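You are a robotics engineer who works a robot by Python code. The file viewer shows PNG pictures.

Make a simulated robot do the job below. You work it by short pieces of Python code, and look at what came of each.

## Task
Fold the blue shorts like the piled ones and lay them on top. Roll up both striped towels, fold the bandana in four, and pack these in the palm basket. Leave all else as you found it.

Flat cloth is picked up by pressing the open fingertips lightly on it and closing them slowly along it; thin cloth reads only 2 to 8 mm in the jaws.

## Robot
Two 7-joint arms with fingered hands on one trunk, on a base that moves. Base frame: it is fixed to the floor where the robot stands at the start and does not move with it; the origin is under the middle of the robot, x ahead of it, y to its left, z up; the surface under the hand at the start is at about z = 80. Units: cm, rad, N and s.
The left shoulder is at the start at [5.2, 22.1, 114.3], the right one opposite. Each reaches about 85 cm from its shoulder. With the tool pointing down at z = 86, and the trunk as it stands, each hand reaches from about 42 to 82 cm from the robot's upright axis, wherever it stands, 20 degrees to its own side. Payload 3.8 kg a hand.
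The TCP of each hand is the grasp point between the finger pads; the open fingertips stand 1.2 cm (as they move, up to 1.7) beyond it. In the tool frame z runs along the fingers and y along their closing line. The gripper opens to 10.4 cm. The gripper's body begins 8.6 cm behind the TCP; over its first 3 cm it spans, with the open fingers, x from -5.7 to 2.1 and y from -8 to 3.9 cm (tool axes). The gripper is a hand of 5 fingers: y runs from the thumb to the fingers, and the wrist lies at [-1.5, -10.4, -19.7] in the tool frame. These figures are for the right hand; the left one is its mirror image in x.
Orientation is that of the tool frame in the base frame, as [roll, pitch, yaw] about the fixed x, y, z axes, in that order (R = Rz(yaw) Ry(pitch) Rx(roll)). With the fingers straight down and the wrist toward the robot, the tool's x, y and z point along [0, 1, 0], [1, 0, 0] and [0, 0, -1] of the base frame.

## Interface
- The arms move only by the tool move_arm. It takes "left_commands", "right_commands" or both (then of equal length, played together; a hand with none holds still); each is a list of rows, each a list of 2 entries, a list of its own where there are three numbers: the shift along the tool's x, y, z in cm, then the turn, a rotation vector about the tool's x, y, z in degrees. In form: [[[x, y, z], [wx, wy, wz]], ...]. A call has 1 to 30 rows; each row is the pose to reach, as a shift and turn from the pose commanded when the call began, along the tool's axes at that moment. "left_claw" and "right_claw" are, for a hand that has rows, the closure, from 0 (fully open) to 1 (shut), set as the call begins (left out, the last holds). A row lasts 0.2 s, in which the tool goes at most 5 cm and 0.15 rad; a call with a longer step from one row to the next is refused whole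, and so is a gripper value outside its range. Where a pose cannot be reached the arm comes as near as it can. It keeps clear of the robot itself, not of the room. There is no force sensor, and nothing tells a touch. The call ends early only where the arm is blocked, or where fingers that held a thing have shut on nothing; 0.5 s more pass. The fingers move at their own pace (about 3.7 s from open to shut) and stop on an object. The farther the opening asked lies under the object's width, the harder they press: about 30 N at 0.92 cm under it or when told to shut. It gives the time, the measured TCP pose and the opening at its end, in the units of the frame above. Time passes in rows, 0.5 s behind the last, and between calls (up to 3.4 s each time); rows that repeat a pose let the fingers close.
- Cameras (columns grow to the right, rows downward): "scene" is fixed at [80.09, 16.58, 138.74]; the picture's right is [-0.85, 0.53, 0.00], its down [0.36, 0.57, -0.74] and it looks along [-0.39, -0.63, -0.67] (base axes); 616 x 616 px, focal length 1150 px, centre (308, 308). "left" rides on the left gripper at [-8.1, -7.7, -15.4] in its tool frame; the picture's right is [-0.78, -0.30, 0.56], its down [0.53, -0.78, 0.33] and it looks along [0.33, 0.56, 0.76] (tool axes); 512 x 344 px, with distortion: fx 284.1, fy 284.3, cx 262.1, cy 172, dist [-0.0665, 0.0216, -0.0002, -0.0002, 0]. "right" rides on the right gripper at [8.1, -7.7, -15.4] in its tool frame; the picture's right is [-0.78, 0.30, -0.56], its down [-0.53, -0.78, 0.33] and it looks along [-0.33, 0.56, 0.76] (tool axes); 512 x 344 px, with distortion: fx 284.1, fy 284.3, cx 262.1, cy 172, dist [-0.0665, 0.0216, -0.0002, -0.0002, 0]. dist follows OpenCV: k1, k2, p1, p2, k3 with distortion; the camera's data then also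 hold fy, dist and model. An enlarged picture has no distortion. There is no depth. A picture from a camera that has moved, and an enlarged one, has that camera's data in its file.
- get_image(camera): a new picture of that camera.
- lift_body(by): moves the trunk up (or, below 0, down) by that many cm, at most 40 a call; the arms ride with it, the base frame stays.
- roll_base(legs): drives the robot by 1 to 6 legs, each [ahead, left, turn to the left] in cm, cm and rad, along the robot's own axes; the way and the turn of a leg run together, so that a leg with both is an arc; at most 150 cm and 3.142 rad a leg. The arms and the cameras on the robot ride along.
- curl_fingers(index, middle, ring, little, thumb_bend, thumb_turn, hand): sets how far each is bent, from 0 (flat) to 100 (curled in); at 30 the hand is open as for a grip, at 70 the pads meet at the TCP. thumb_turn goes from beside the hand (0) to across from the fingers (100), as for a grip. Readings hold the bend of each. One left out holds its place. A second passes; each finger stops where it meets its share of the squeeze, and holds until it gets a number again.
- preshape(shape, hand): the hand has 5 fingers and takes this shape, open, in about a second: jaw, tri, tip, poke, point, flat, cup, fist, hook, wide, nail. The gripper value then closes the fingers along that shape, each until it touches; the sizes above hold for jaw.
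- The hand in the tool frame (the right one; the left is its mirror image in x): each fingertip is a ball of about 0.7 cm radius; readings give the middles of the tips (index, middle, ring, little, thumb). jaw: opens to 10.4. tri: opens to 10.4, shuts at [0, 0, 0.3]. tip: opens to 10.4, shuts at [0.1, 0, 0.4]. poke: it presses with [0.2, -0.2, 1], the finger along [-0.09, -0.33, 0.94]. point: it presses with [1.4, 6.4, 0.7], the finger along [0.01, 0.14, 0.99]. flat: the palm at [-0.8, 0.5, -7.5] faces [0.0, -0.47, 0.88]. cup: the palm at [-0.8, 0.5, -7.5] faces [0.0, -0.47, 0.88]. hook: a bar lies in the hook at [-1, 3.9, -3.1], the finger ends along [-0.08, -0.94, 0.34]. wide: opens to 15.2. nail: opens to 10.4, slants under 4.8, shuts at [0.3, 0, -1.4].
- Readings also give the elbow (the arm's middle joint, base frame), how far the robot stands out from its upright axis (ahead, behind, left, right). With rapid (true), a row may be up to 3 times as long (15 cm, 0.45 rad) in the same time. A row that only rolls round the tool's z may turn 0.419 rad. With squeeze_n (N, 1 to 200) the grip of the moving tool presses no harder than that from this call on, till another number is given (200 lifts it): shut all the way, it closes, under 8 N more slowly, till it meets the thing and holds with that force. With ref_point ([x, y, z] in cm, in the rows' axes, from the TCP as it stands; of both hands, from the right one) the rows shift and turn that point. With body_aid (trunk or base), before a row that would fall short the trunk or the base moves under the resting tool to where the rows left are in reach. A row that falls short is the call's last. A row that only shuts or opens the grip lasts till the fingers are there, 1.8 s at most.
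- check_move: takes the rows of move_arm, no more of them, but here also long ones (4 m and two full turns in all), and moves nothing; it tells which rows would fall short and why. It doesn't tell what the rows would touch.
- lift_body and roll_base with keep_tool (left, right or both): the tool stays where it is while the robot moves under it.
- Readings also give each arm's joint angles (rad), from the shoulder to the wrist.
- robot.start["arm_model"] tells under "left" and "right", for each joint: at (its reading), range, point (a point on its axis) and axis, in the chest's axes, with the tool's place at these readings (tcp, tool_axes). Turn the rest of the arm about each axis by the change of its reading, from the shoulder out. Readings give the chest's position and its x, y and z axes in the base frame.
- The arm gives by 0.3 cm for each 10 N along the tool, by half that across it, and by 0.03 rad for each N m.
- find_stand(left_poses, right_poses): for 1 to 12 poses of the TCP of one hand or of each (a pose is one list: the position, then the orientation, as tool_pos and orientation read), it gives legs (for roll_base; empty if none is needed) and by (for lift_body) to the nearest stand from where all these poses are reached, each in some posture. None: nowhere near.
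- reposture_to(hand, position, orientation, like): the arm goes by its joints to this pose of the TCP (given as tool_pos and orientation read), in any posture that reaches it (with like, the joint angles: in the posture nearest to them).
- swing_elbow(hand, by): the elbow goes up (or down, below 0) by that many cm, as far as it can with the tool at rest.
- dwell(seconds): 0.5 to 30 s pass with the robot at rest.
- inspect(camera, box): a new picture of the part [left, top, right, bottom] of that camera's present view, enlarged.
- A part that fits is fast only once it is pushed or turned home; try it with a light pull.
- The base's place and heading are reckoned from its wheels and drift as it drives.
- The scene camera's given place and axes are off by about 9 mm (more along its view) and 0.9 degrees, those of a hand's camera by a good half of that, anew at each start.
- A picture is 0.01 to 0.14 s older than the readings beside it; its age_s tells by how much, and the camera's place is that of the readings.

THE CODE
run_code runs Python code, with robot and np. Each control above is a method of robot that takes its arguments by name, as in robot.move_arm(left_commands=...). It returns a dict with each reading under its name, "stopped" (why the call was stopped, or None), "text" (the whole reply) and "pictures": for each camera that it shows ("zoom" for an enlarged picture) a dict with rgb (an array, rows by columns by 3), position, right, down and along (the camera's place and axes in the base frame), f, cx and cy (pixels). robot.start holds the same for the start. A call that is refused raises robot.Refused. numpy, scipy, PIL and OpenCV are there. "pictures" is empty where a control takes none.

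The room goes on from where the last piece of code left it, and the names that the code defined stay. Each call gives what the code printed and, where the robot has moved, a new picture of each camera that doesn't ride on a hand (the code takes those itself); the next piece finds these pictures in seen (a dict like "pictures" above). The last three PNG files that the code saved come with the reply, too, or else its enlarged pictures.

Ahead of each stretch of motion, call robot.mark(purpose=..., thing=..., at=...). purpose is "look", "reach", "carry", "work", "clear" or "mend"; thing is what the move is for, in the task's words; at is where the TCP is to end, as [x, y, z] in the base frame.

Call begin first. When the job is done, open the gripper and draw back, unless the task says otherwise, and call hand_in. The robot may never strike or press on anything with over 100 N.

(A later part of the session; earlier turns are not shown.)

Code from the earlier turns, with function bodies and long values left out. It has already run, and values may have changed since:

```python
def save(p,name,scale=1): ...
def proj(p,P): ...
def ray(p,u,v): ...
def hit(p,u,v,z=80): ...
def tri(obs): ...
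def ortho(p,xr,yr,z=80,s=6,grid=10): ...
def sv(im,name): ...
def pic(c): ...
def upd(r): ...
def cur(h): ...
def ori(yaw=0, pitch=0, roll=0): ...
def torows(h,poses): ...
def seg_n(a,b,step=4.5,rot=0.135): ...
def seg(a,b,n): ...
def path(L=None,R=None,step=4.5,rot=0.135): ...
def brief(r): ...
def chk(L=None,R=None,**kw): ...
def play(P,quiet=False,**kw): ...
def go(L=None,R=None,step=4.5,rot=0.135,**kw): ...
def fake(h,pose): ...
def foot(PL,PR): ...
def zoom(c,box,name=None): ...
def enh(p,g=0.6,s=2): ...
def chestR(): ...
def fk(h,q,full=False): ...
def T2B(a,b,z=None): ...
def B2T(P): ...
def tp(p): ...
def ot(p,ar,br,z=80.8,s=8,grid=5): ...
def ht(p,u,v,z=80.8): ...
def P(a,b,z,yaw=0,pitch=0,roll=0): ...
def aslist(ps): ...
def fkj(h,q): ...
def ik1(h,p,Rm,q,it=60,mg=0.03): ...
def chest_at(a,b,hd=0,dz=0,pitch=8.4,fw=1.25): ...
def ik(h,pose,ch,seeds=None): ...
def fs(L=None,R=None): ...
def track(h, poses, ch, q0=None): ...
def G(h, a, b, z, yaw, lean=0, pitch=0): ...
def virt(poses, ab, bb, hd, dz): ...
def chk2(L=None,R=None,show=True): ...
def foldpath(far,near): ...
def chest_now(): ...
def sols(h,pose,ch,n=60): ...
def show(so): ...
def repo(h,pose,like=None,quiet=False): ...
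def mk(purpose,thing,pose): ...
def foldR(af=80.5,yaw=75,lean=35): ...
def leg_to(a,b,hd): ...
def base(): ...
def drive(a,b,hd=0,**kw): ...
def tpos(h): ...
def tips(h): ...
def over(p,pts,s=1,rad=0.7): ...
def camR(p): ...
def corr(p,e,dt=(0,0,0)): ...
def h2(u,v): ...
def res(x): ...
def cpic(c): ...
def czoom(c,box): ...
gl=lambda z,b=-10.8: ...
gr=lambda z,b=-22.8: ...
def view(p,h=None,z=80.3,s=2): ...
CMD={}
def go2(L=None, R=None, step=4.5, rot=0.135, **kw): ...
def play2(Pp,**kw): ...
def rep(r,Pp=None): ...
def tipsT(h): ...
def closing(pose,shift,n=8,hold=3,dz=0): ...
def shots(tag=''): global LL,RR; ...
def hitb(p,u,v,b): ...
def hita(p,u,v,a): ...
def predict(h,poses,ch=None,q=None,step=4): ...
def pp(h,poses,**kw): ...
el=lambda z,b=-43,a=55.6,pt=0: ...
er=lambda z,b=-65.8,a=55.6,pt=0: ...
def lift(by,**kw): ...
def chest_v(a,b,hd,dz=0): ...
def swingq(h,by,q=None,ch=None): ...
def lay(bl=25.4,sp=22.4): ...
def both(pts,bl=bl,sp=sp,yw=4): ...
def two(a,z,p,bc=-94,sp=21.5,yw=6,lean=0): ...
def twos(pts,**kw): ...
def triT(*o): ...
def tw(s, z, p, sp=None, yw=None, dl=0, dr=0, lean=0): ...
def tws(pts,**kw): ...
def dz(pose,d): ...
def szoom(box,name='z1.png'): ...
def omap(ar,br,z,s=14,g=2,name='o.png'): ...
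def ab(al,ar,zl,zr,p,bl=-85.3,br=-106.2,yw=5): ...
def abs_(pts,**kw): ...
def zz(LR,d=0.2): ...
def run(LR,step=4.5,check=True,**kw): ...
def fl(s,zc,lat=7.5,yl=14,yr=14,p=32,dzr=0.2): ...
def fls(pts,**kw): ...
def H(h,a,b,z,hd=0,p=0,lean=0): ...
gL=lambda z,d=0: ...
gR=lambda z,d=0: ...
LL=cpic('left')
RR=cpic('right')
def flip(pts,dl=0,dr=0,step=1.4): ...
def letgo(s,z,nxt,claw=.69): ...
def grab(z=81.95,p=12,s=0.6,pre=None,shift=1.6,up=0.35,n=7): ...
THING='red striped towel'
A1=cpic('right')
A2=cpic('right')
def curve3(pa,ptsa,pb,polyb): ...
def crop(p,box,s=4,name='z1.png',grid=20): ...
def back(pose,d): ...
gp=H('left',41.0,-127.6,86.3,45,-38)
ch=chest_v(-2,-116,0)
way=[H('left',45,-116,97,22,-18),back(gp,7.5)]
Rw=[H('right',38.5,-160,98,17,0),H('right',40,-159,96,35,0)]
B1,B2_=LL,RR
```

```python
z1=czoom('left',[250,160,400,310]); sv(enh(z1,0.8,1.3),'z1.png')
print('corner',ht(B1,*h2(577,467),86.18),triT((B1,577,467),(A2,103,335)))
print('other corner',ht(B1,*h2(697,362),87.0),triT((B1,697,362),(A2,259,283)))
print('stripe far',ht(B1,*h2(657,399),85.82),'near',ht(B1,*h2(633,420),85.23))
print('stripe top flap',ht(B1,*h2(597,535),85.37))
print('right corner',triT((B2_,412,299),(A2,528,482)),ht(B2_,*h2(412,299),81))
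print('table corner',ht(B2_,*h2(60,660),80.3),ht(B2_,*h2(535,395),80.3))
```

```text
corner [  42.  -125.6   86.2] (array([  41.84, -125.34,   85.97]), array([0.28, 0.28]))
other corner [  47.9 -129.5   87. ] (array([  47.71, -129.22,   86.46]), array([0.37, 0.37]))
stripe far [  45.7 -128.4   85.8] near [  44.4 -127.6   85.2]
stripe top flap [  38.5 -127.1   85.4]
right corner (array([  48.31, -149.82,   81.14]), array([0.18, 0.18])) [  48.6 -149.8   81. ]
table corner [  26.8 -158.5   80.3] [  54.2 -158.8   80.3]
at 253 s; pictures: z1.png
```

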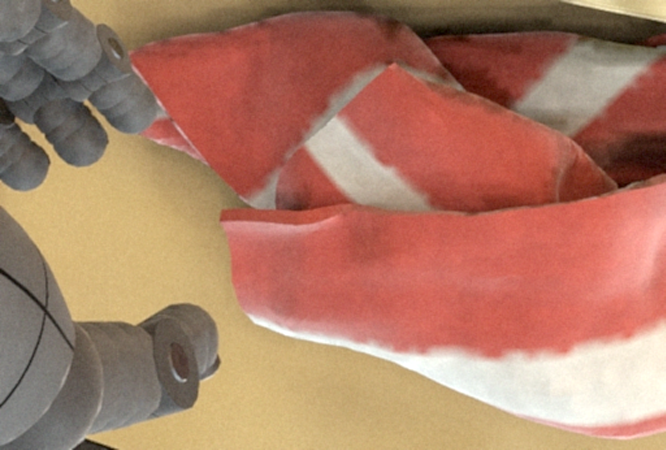

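```python
gp=H('left',41.1,-127.9,86.5,45,-38)
way=[H('left',43.2,-125.8,88.2,45,-38),H('left',42.1,-126.9,86.7,45,-38),gp]
r=run((way,None),step=[2,1,0.7])
shots(); z1=czoom('left',[220,160,370,310]); sv(enh(z1,0.8,1.3),'z1.png'); print(tipsT('left'))
```

```text
t 255.5
  left [  41.13 -127.99   86.46] err [ 0.03 -0.09 -0.04] 0.1deg w 4.11 elbowT [ 30. -94. 107.] bend [53.0, 53.0, 54.0, 53.0, 54.0, 100.0]
  right [  39.91 -159.18   95.95] err [-0.09 -0.18 -0.05] 0.4deg w 4.01 elbowT [  -1. -167.  118.] bend [55.0, 55.0, 55.0, 55.0, 55.0, 100.0]
[[  42.93 -126.9    84.4 ]
 [  41.83 -125.78   84.35]
 [  40.75 -124.35   84.7 ]
 [  40.46 -122.62   85.57]
 [  39.38 -129.77   87.98]]
at 256 s; pictures: scene, l.png, r.png, z1.png
```

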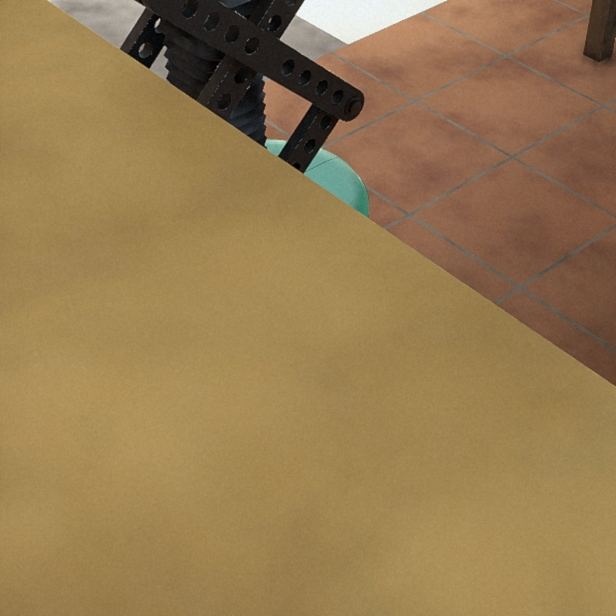

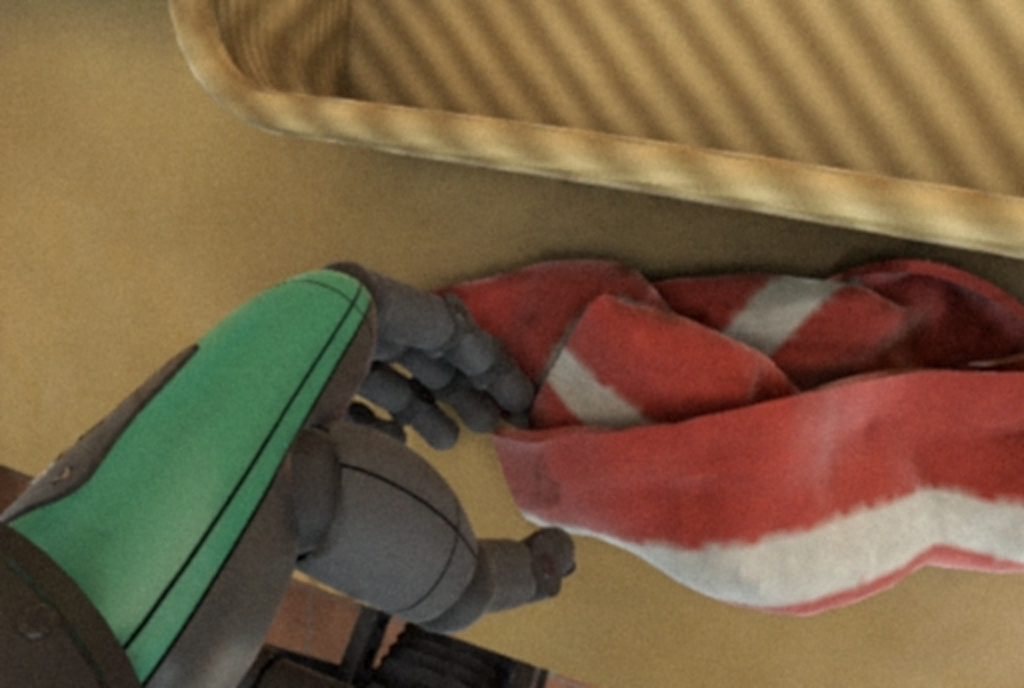

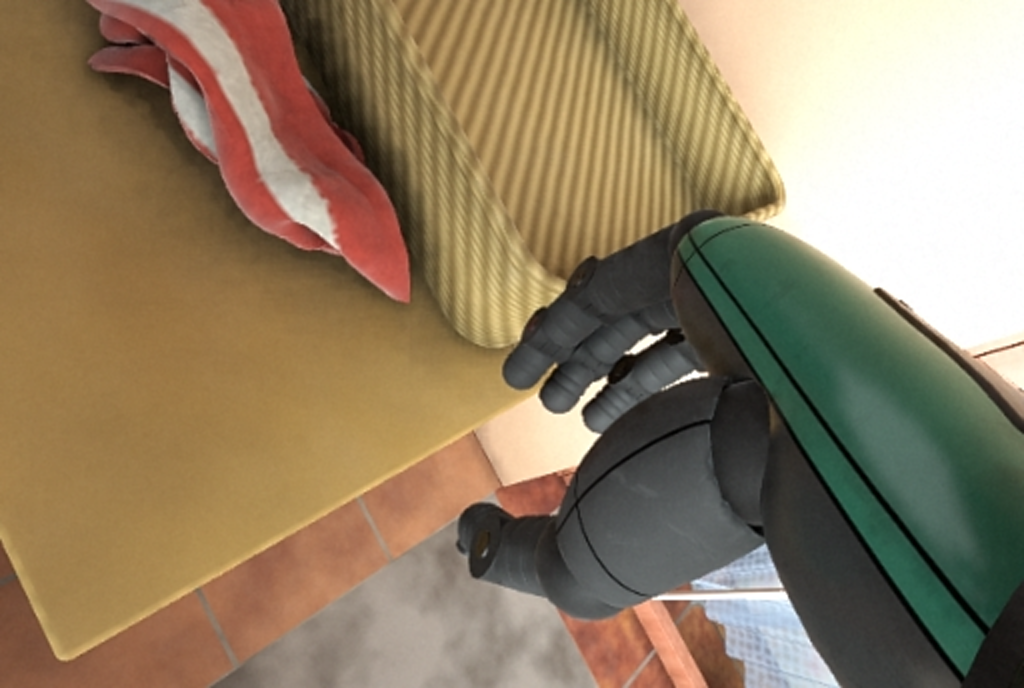

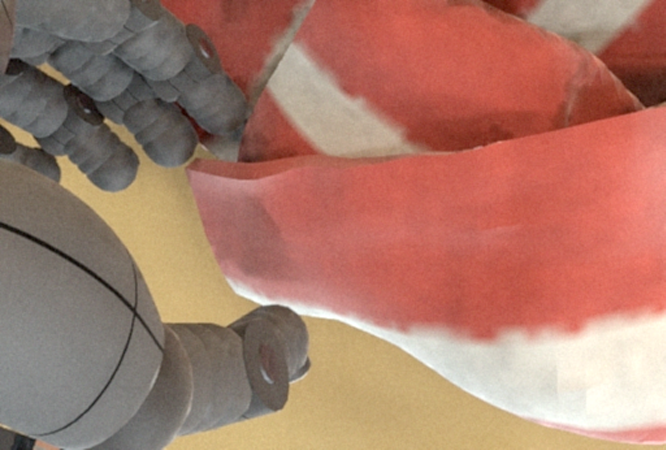

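```python
for z in (85,85.5,86,86.5): print(z,ht(LL,*h2(495,433),z),ht(LL,*h2(523,512),z-0.8),ht(LL,*h2(547,380),z-1),ht(LL,*h2(605,294),z+0.7))
print('stripe kink',triT((LL,932,490),(RR,222,45)), triT((B1,935,516),(B2_,228,45)))
print(proj(LL,cur('left')[0])*2)
sv(np.hstack([ot(B1,(34,52),(-140,-120),86,24,2),ot(LL,(34,52),(-140,-120),86,24,2)]),'o.png')
```

```text
85 [  41.6 -126.4   85. ] [  38.3 -127.7   84.2] [  43.7 -127.8   84. ] [  47.4 -129.5   85.7]
85.5 [  41.8 -126.5   85.5] [  38.6 -127.8   84.7] [  43.8 -127.8   84.5] [  47.5 -129.5   86.2]
86 [  42.1 -126.6   86. ] [  38.9 -127.9   85.2] [  44.  -127.9   85. ] [  47.5 -129.6   86.7]
86.5 [  42.3 -126.8   86.5] [  39.2 -128.    85.7] [  44.2 -128.    85.5] [  47.6 -129.6   87.2]
stripe kink (array([  42.79, -137.98,   88.01]), array([1.8, 1.8])) (array([  42.93, -137.93,   87.95]), array([1.66, 1.66]))
[524.62929119 472.82001364]
at 256 s; pictures: o.png
```

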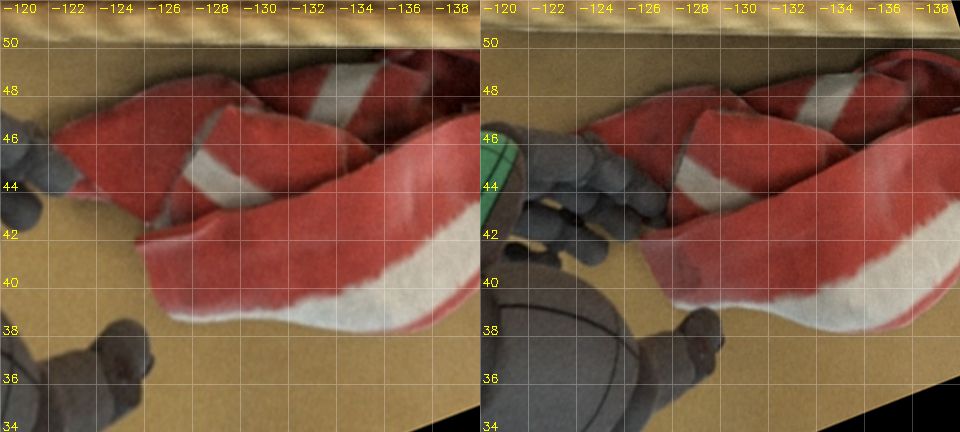

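```python
gp=H('left',40.2,-128.6,86.2,45,-38)
r=run(([gp],None),step=0.6)
shots(); z1=czoom('left',[220,160,370,310]); sv(enh(z1,0.8,1.3),'z1.png'); print(tipsT('left'))
```

```text
t 256.3
  left [  40.23 -128.69   86.12] err [ 0.03 -0.09 -0.08] 0.1deg w 4.11 elbowT [ 30. -94. 107.] bend [53.0, 53.0, 54.0, 53.0, 54.0, 100.0]
  right [  39.9  -159.19   95.95] err [-0.1  -0.19 -0.05] 0.4deg w 4.01 elbowT [  -1. -167.  118.] bend [55.0, 55.0, 55.0, 55.0, 55.0, 100.0]
[[  42.03 -127.6    84.06]
 [  40.93 -126.48   84.01]
 [  39.85 -125.04   84.36]
 [  39.56 -123.31   85.23]
 [  38.48 -130.47   87.64]]
at 256 s; pictures: scene, l.png, r.png, z1.png
```

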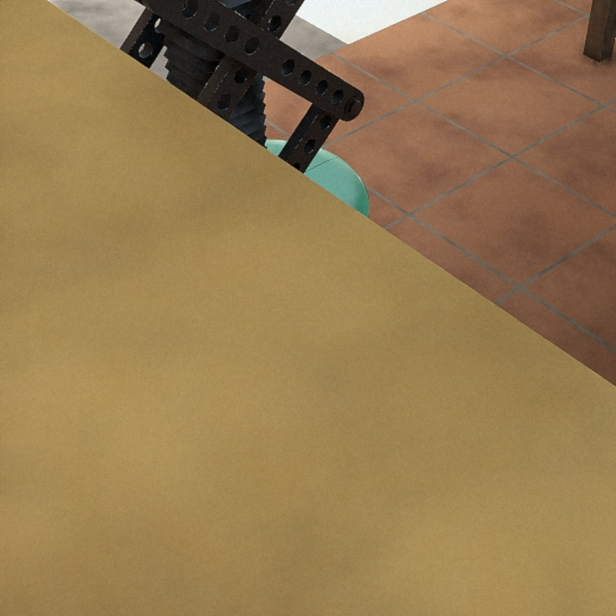

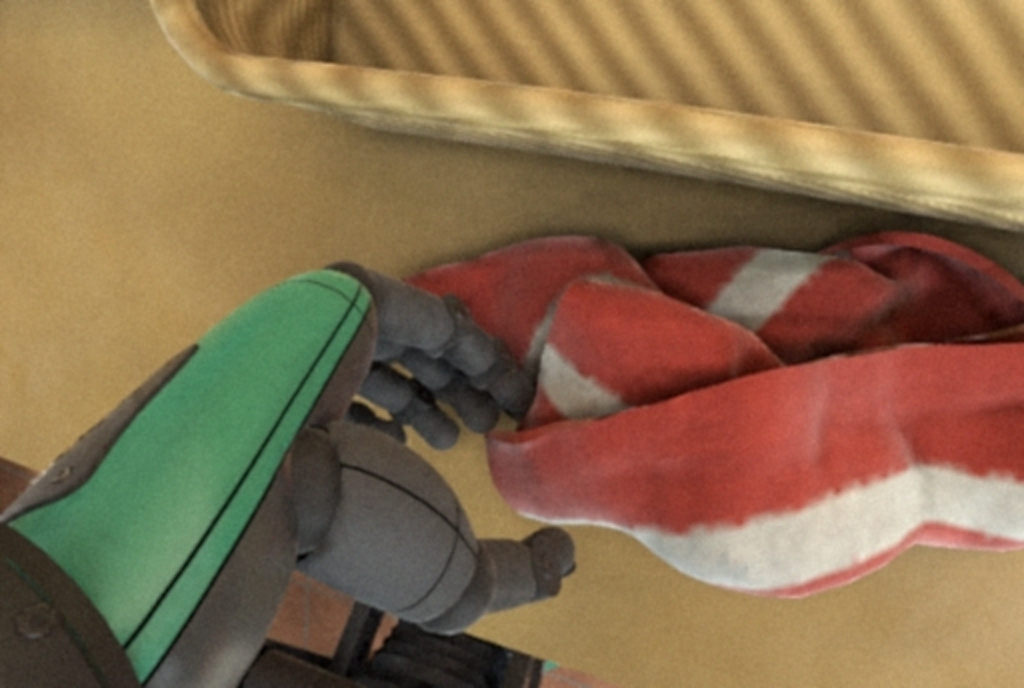

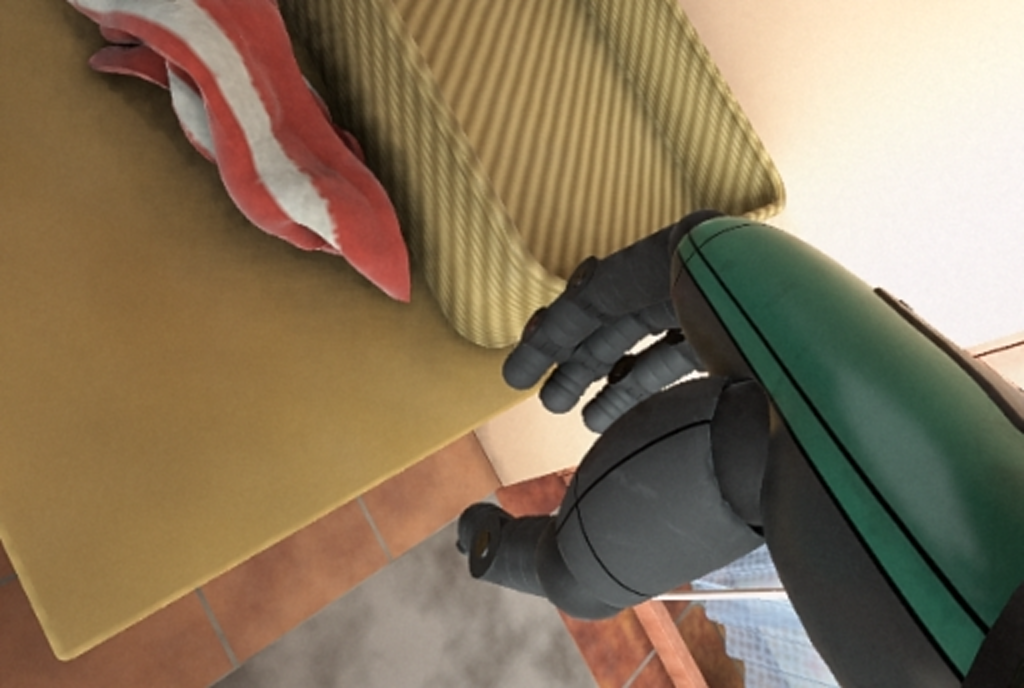

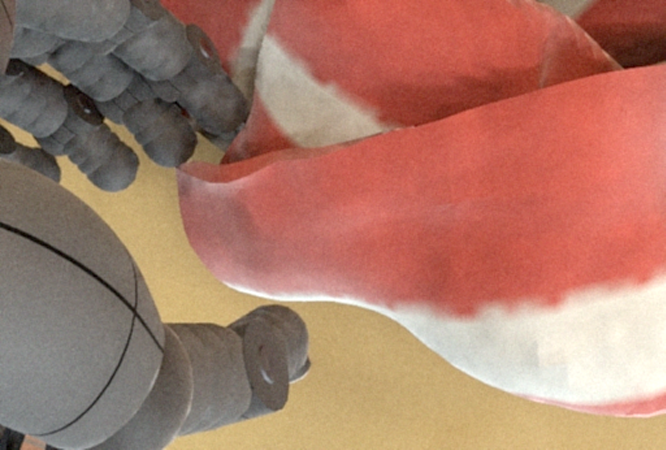

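```python
pR=H('right',39,-149,97,45,0)
r=run((None,[pR]),step=3)
shots(); z2=czoom('right',[100,20,230,150]); sv(enh(z2,0.8,1.5),'z2.png')
```

```text
t 257.6
  left [  40.25 -128.67   86.13] err [ 0.05 -0.07 -0.07] 0.1deg w 4.11 elbowT [ 30. -94. 107.] bend [53.0, 53.0, 54.0, 53.0, 54.0, 100.0]
  right [  38.95 -149.14   96.94] err [-0.05 -0.14 -0.06] 0.2deg w 4.01 elbowT [   1. -167.  118.] bend [55.0, 55.0, 55.0, 55.0, 55.0, 100.0]
at 258 s; pictures: scene, l.png, r.png, z2.png
```

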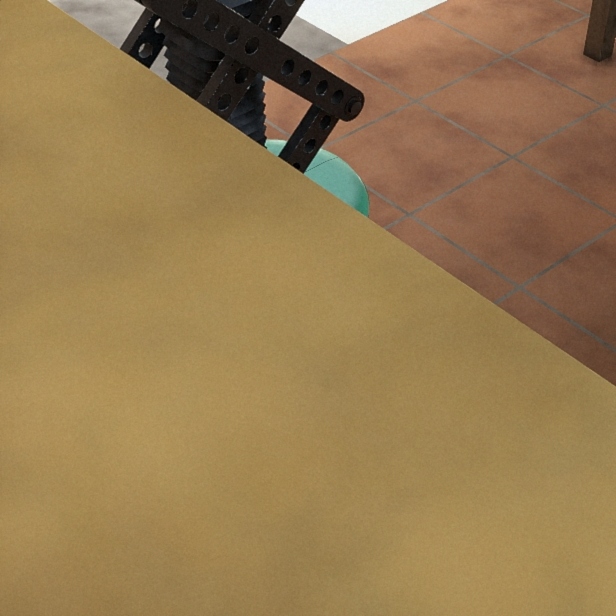

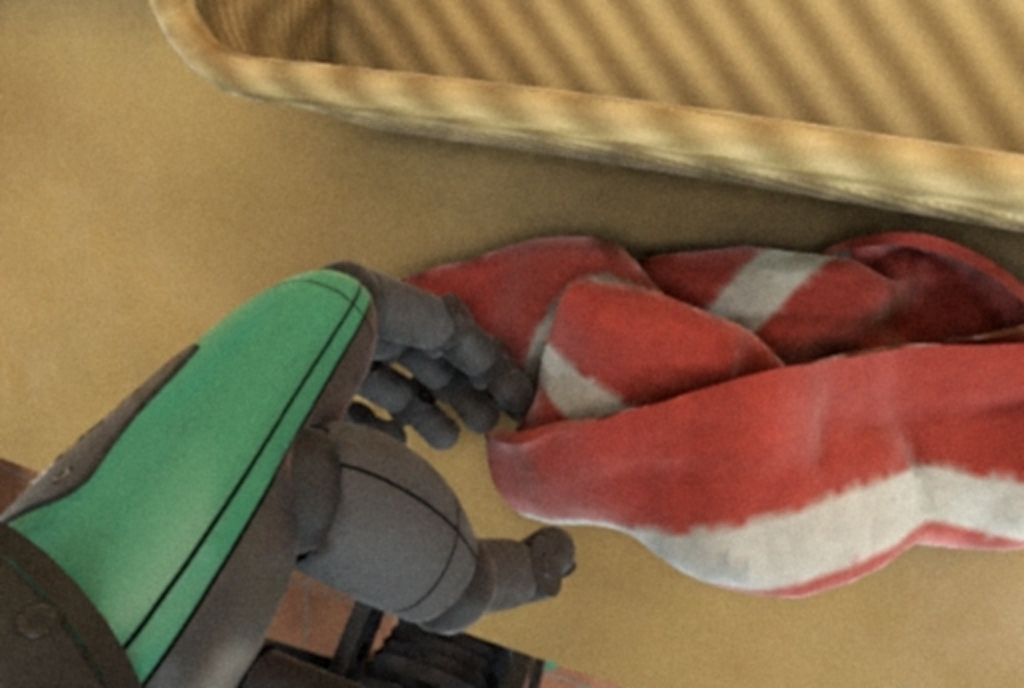

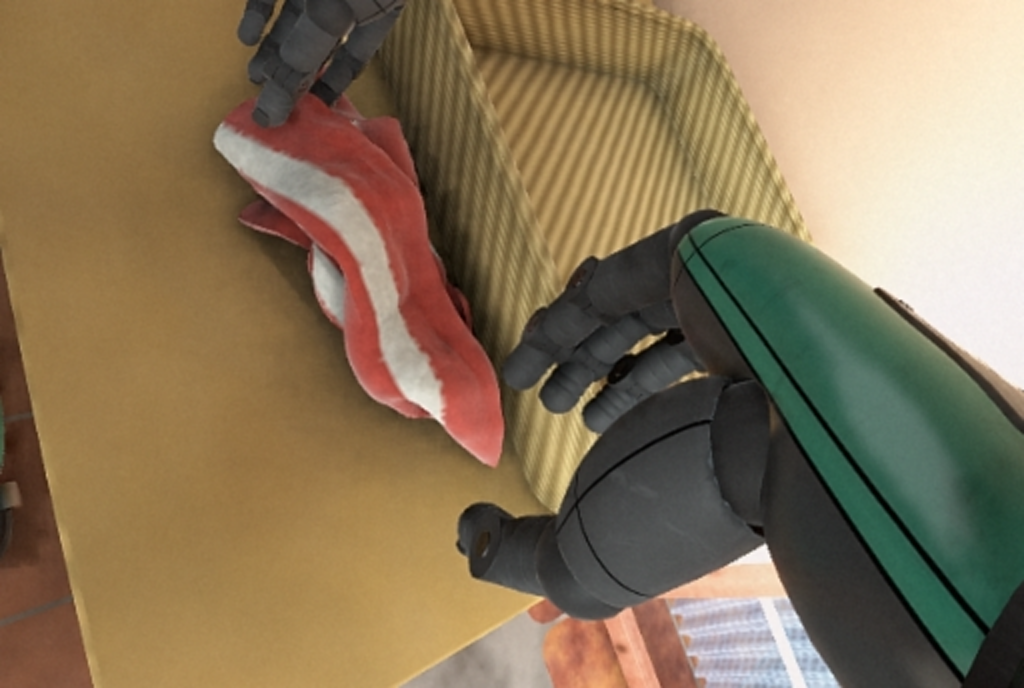

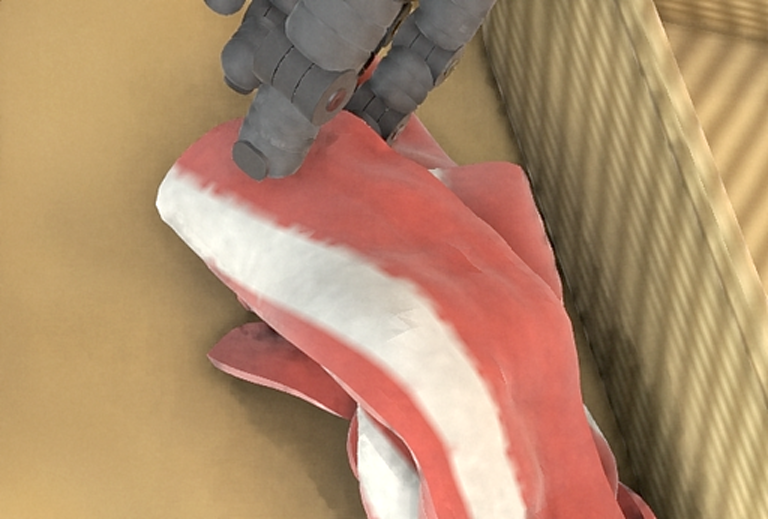

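```python
print('stripe start',triT((LL,520,514),(RR,222,122)))
curve3(RR,[(308,94),(320,101),(335,112),(350,123),(380,147)],LL,[(487,433),(505,437),(530,430),(560,422),(620,410),(700,390),(780,368)])
curve3(RR,[(235,107),(250,98)],LL,[(487,433),(490,470),(500,495),(520,514)])
for X in tips('left'): print(B2T(X).round(1),(proj(RR,X)*2).round())
```

```text
stripe start (array([  37.13, -128.05,   83.97]), array([0.3, 0.3]))
(308, 94) -> [488. 433.] [  41.3 -127.2   86.1] 0.0
(320, 101) -> [508. 436.] [  41.6 -128.    86.6] 0.0
(335, 112) -> [534. 429.] [  42.2 -128.9   86.8] 0.0
(350, 123) -> [560. 422.] [  42.7 -129.7   87.1] 0.02
(380, 147) -> [627. 408.] [  43.7 -131.5   87.6] 0.01
(235, 107) -> [500. 495.] [  37.9 -127.2   84.3] 0.27
(250, 98) -> [500. 495.] [  38.5 -127.5   85.3] 0.31
[  42.  -127.6   84.1] [312. 123.]
[  40.9 -126.5   84. ] [288. 106.]
[  39.9 -125.    84.4] [264.  80.]
[  39.6 -123.3   85.2] [255.  43.]
[  38.5 -130.5   87.6] [278. 123.]
at 258 s; pictures: none, as the robot has not moved
```

```python
r=run(([H('left',40.35,-128.45,87.2,45,-38)],None),step=1.1)
rows=[H('left',40.35-0.05*i,-128.45-0.05*i,z,45,-38) for i,z in enumerate([87.2,87.2,87.1,86.9,86.7,86.5,86.4,86.4])]
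r=play2({'left':rows},left_claw=1)
shots(); z1=czoom('left',[220,160,370,310]); sv(enh(z1,0.8,1.3),'z1.png')
```

```text
t 258.1
  left [  40.4  -128.51   87.2 ] err [ 0.05 -0.06  0.  ] 0.2deg w 4.11 elbowT [ 30. -94. 107.] bend [53.0, 53.0, 54.0, 53.0, 54.0, 100.0]
  right [  38.95 -149.14   96.94] err [-0.05 -0.14 -0.06] 0.2deg w 4.01 elbowT [   1. -167.  118.] bend [55.0, 55.0, 55.0, 55.0, 55.0, 100.0]
t 261.7
  left [  40.01 -128.87   86.36] err [ 0.01 -0.07 -0.04] 0.1deg w 0.0 elbowT [ 30. -94. 107.] bend [68.0, 72.0, 72.0, 72.0, 70.0, 100.0]
  right [  38.95 -149.17   96.93] err [-0.05 -0.17 -0.07] 0.2deg w 4.01 elbowT [   1. -167.  118.] bend [55.0, 55.0, 55.0, 55.0, 55.0, 100.0]
at 262 s; pictures: scene, l.png, r.png, z1.png
```

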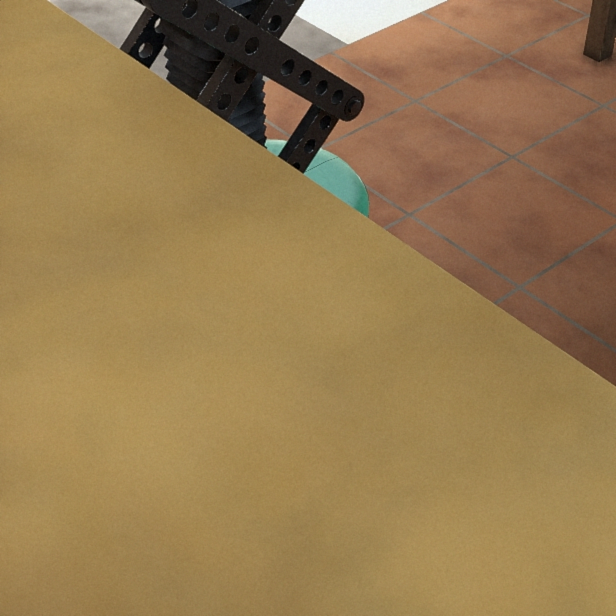

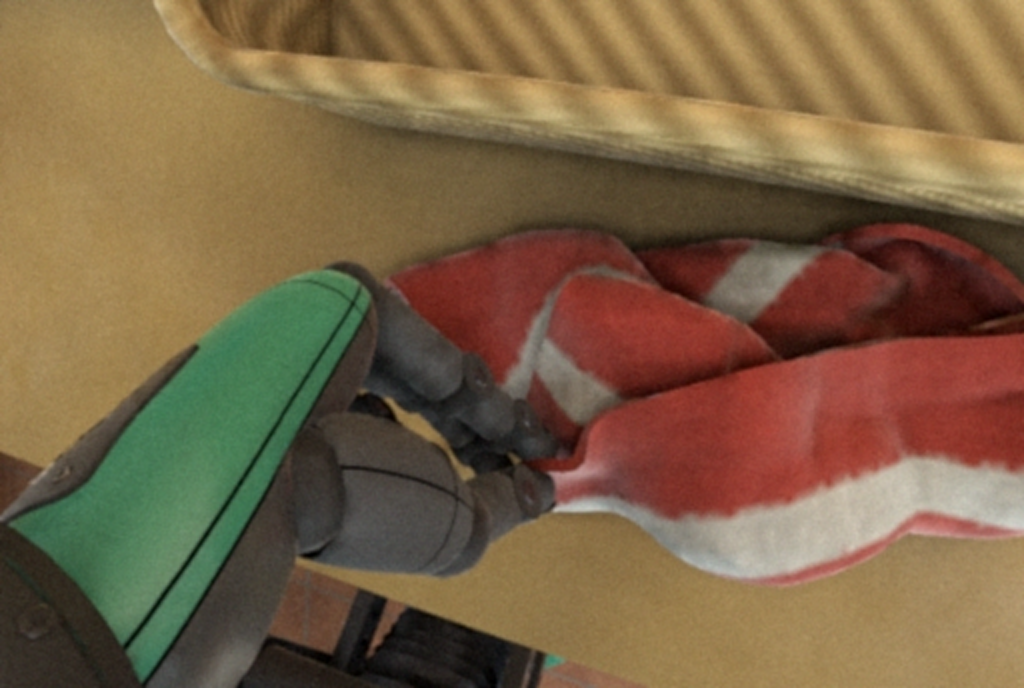

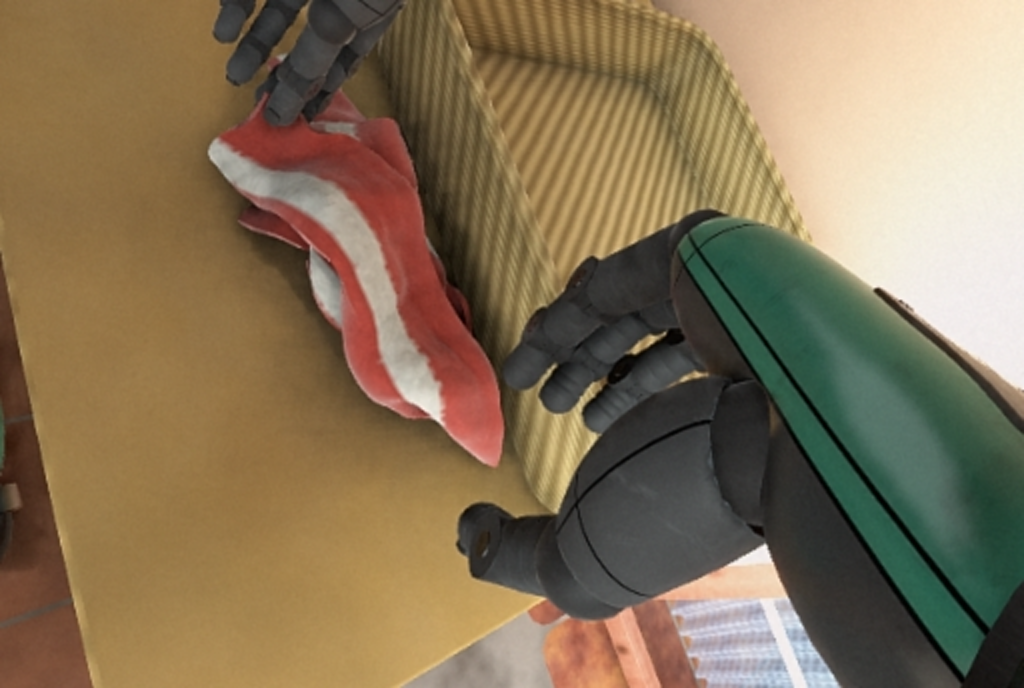

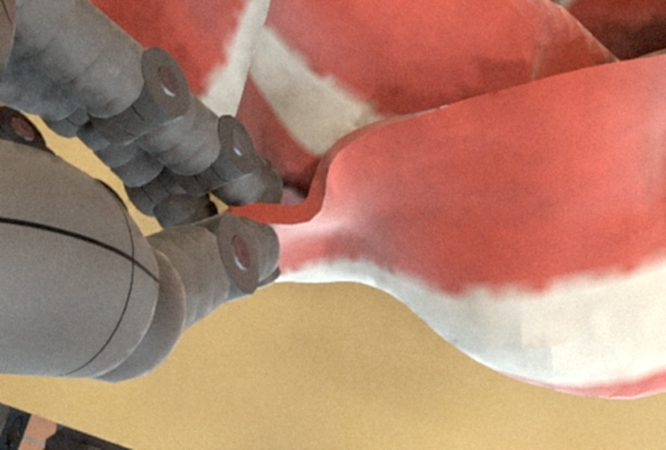

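```python
way=[H('left',39.5,-127.5,90,40,-33),H('left',39,-122,100,22,-12),H('left',39,-116,109,5,8)]
mk('work',THING,way[-1]); pp('left',way)
r=run((way,None),step=[1.8,3,3])
shots()
```

```text
left [([31, -94, 109], True), ([32, -90, 116], True), ([30, -83, 122], True)] q [ 1.85  0.46 -1.36  2.2   1.07 -1.88  1.68]
t 264.4
  left [  38.98 -116.04  109.04] err [-0.02 -0.04  0.04] 0.3deg w 0.0 elbowT [ 28. -83. 126.] bend [68.0, 72.0, 72.0, 72.0, 71.0, 100.0]
  right [  38.93 -149.13   96.96] err [-0.07 -0.13 -0.04] 0.2deg w 4.01 elbowT [   1. -167.  118.] bend [55.0, 55.0, 55.0, 55.0, 55.0, 100.0]
at 265 s; pictures: scene, l.png, r.png
```

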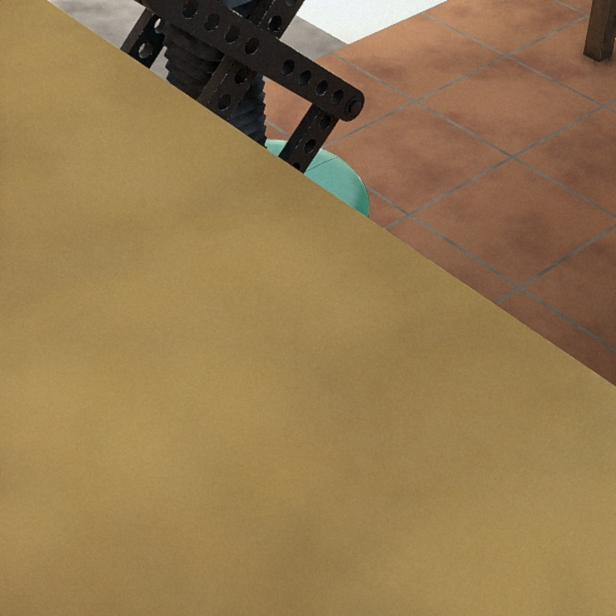

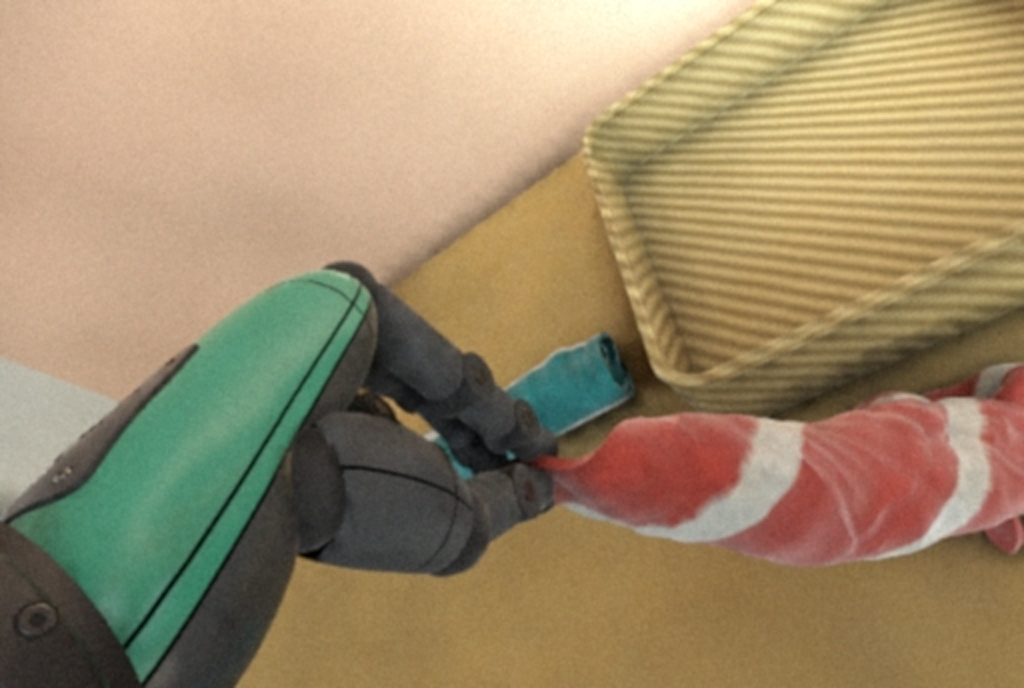

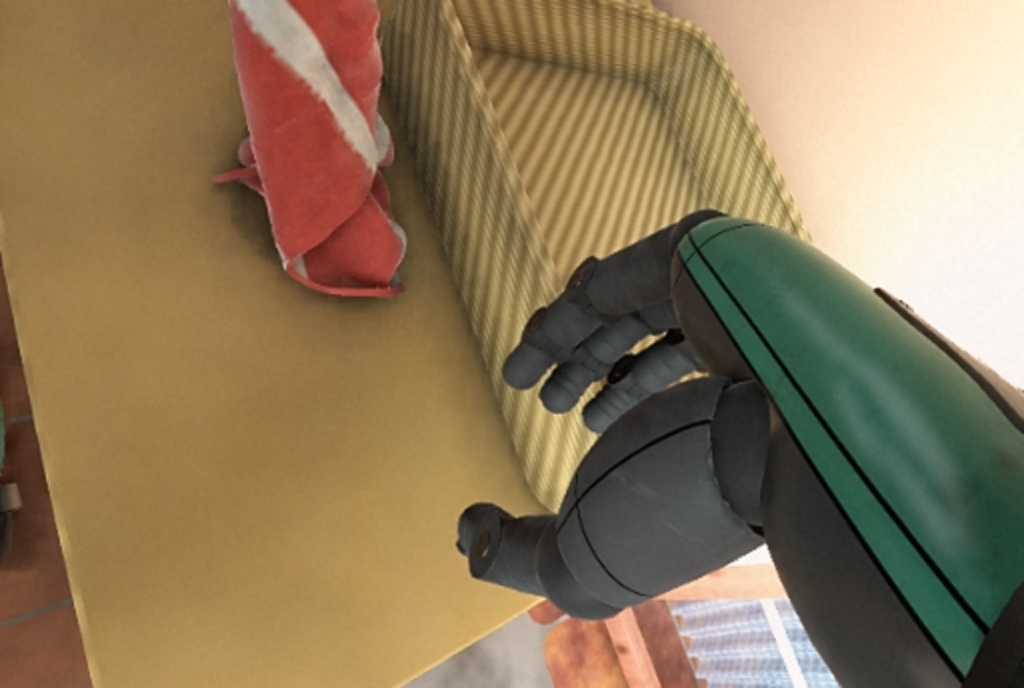

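```python
S=cpic('scene')
print([ht(S,u,v,80.3)[:2].tolist() for u,v in [(0,0),(616,0),(616,616),(0,616),(308,308)]])
for a,b,z in [(42,-40,110),(42,-40,100),(42,-40,90),(42,-30,110),(48,-30,110),(45,-45,105),(45,-45,95),(35,-36,82),(35,-64,82),(65,-36,82),(60,-30,82),(35,-25,82)]:
    print((a,b,z),proj(S,T2B(a,b,z)).round())
z2=czoom('right',[90,0,240,160]); sv(enh(z2,0.8,1.5),'z2.png')
z1=czoom('left',[360,130,512,300]); sv(enh(z1,0.8,1.5),'z1.png')
```

```text
[[32.1, -102.6], [-18.3, -60.0], [42.9, -12.3], [70.1, -35.7], [39.1, -44.2]]
(42, -40, 110) [321. -30.]
(42, -40, 100) [319. 124.]
(42, -40, 90) [317. 252.]
(42, -30, 110) [453.  39.]
(48, -30, 110) [365.  80.]
(45, -45, 105) [226.  35.]
(45, -45, 95) [232. 174.]
(35, -36, 82) [425. 324.]
(35, -64, 82) [193. 155.]
(65, -36, 82) [ 69. 548.]
(60, -30, 82) [197. 566.]
(35, -25, 82) [542. 410.]
at 266 s; pictures: z2.png, z1.png
```

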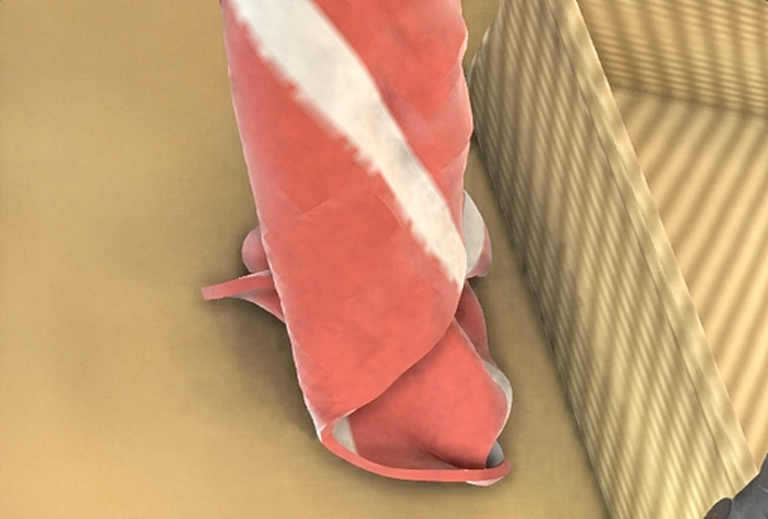

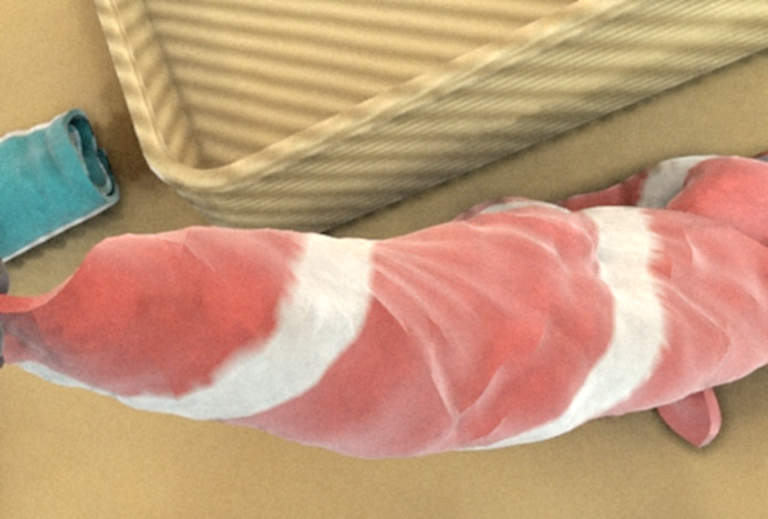

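```python
way=[H('left',41,-113,122,0,28),H('left',43,-102,137,-5,48)]
Rw=[H('right',39,-145,99,35,10),H('right',38,-138,104,25,25)]
pp('left',way); pp('right',Rw); chk2(way,Rw)
```

```text
left [([24, -79, 129], True), ([16, -70, 127], True)] q [ 2.29  1.04 -1.21  2.24  1.01 -1.42  1.13]
right [([-2, -167, 118], True), ([-2, -167, 118], False)] q [ 1.52  1.82 -1.35  2.48  1.35 -0.54  0.37]
right hand would fall short: row 2 (row 2: joint 4 at its end (1 is at the shoulder); short by 3.1 cm and 0.122 rad; the last pose is in reach with the trunk moved by 10.0 cm; with body_aid the robot looks for a place from which the rows are in reach)
at 266 s; pictures: scene
```

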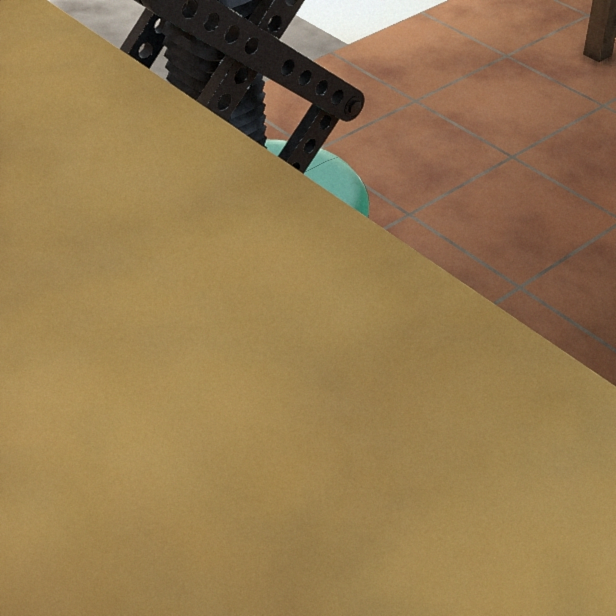

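```python
way=[H('left',42,-114,122,0,28),H('left',45,-108,137,-5,48)]
mk('carry',THING,way[-1])
r=run((way,None),step=3.2)
shots()
```

```text
t 269.1
  left [  44.94 -108.19  136.92] err [-0.06 -0.19 -0.08] 0.3deg w 0.0 elbowT [ 20. -74. 130.] bend [68.0, 73.0, 72.0, 72.0, 71.0, 100.0]
  right [  38.95 -149.17   96.93] err [-0.05 -0.17 -0.07] 0.2deg w 4.01 elbowT [   1. -167.  118.] bend [55.0, 55.0, 55.0, 55.0, 55.0, 100.0]
at 270 s; pictures: scene, l.png, r.png
```

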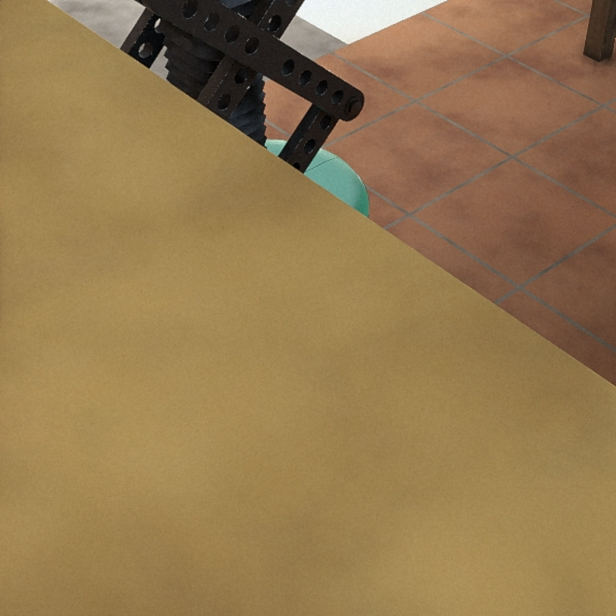

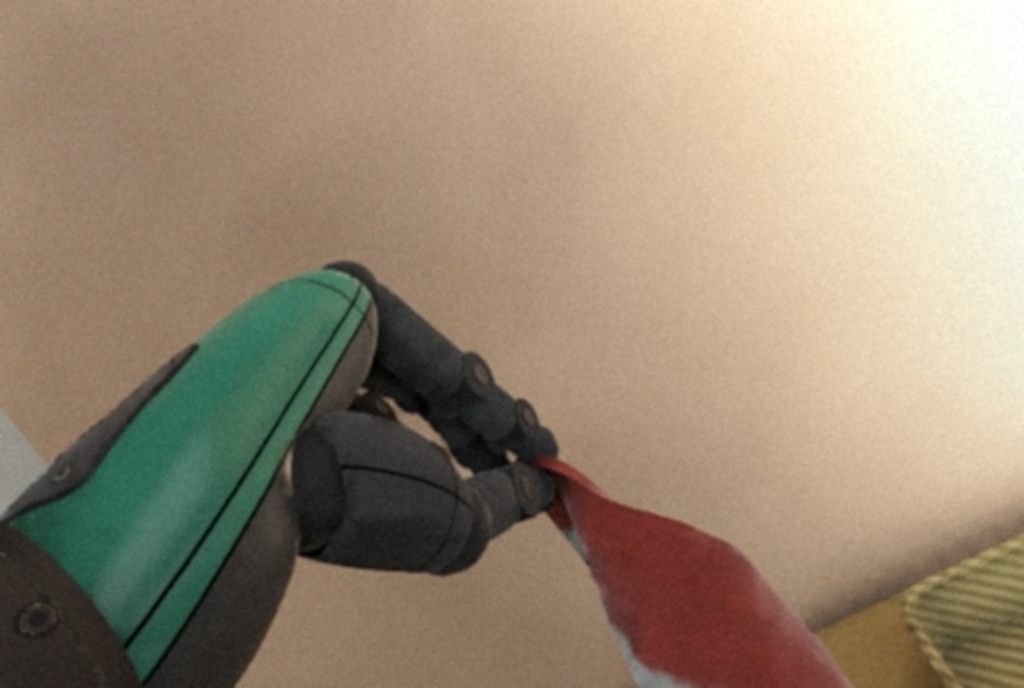

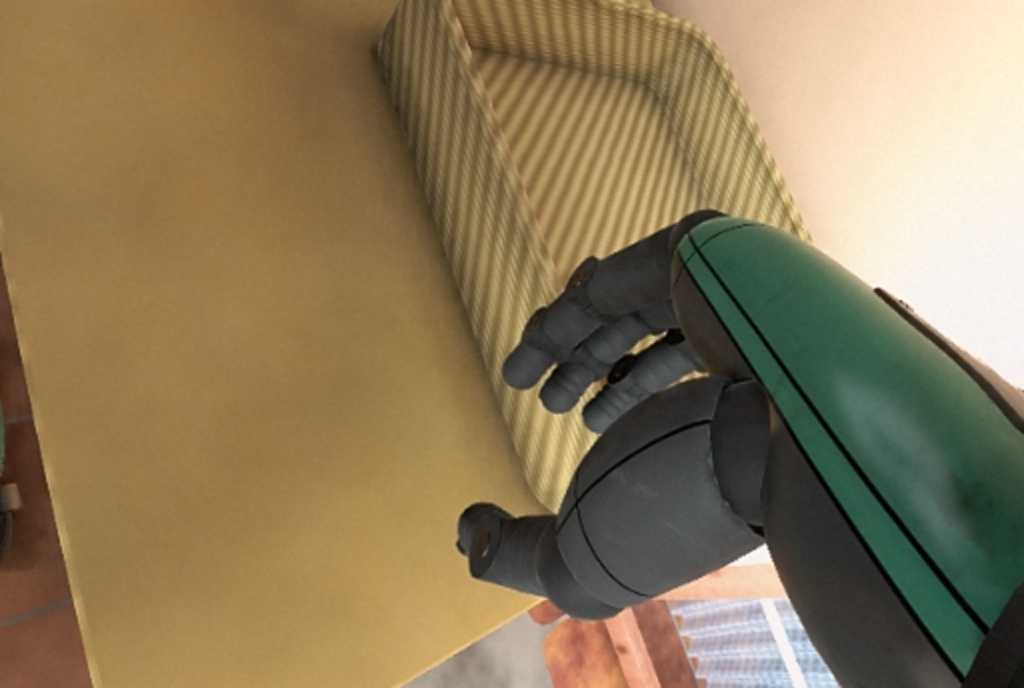

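```python
mk('carry',THING,T2B(41,-40,137))
r=drive(-6,-48,0); CMD.clear(); print(tpos('left'),tpos('right'))
shots()
```

```text
leg [-3.96 68.25 -0.  ] -> base (np.float64(-5.52), np.float64(-47.58), np.float64(-0.75)) t 274.7 stopped None
[ 41.38 -40.25 136.96] [ 34.97 -81.28  96.98]
at 275 s; pictures: scene, l.png, r.png
```

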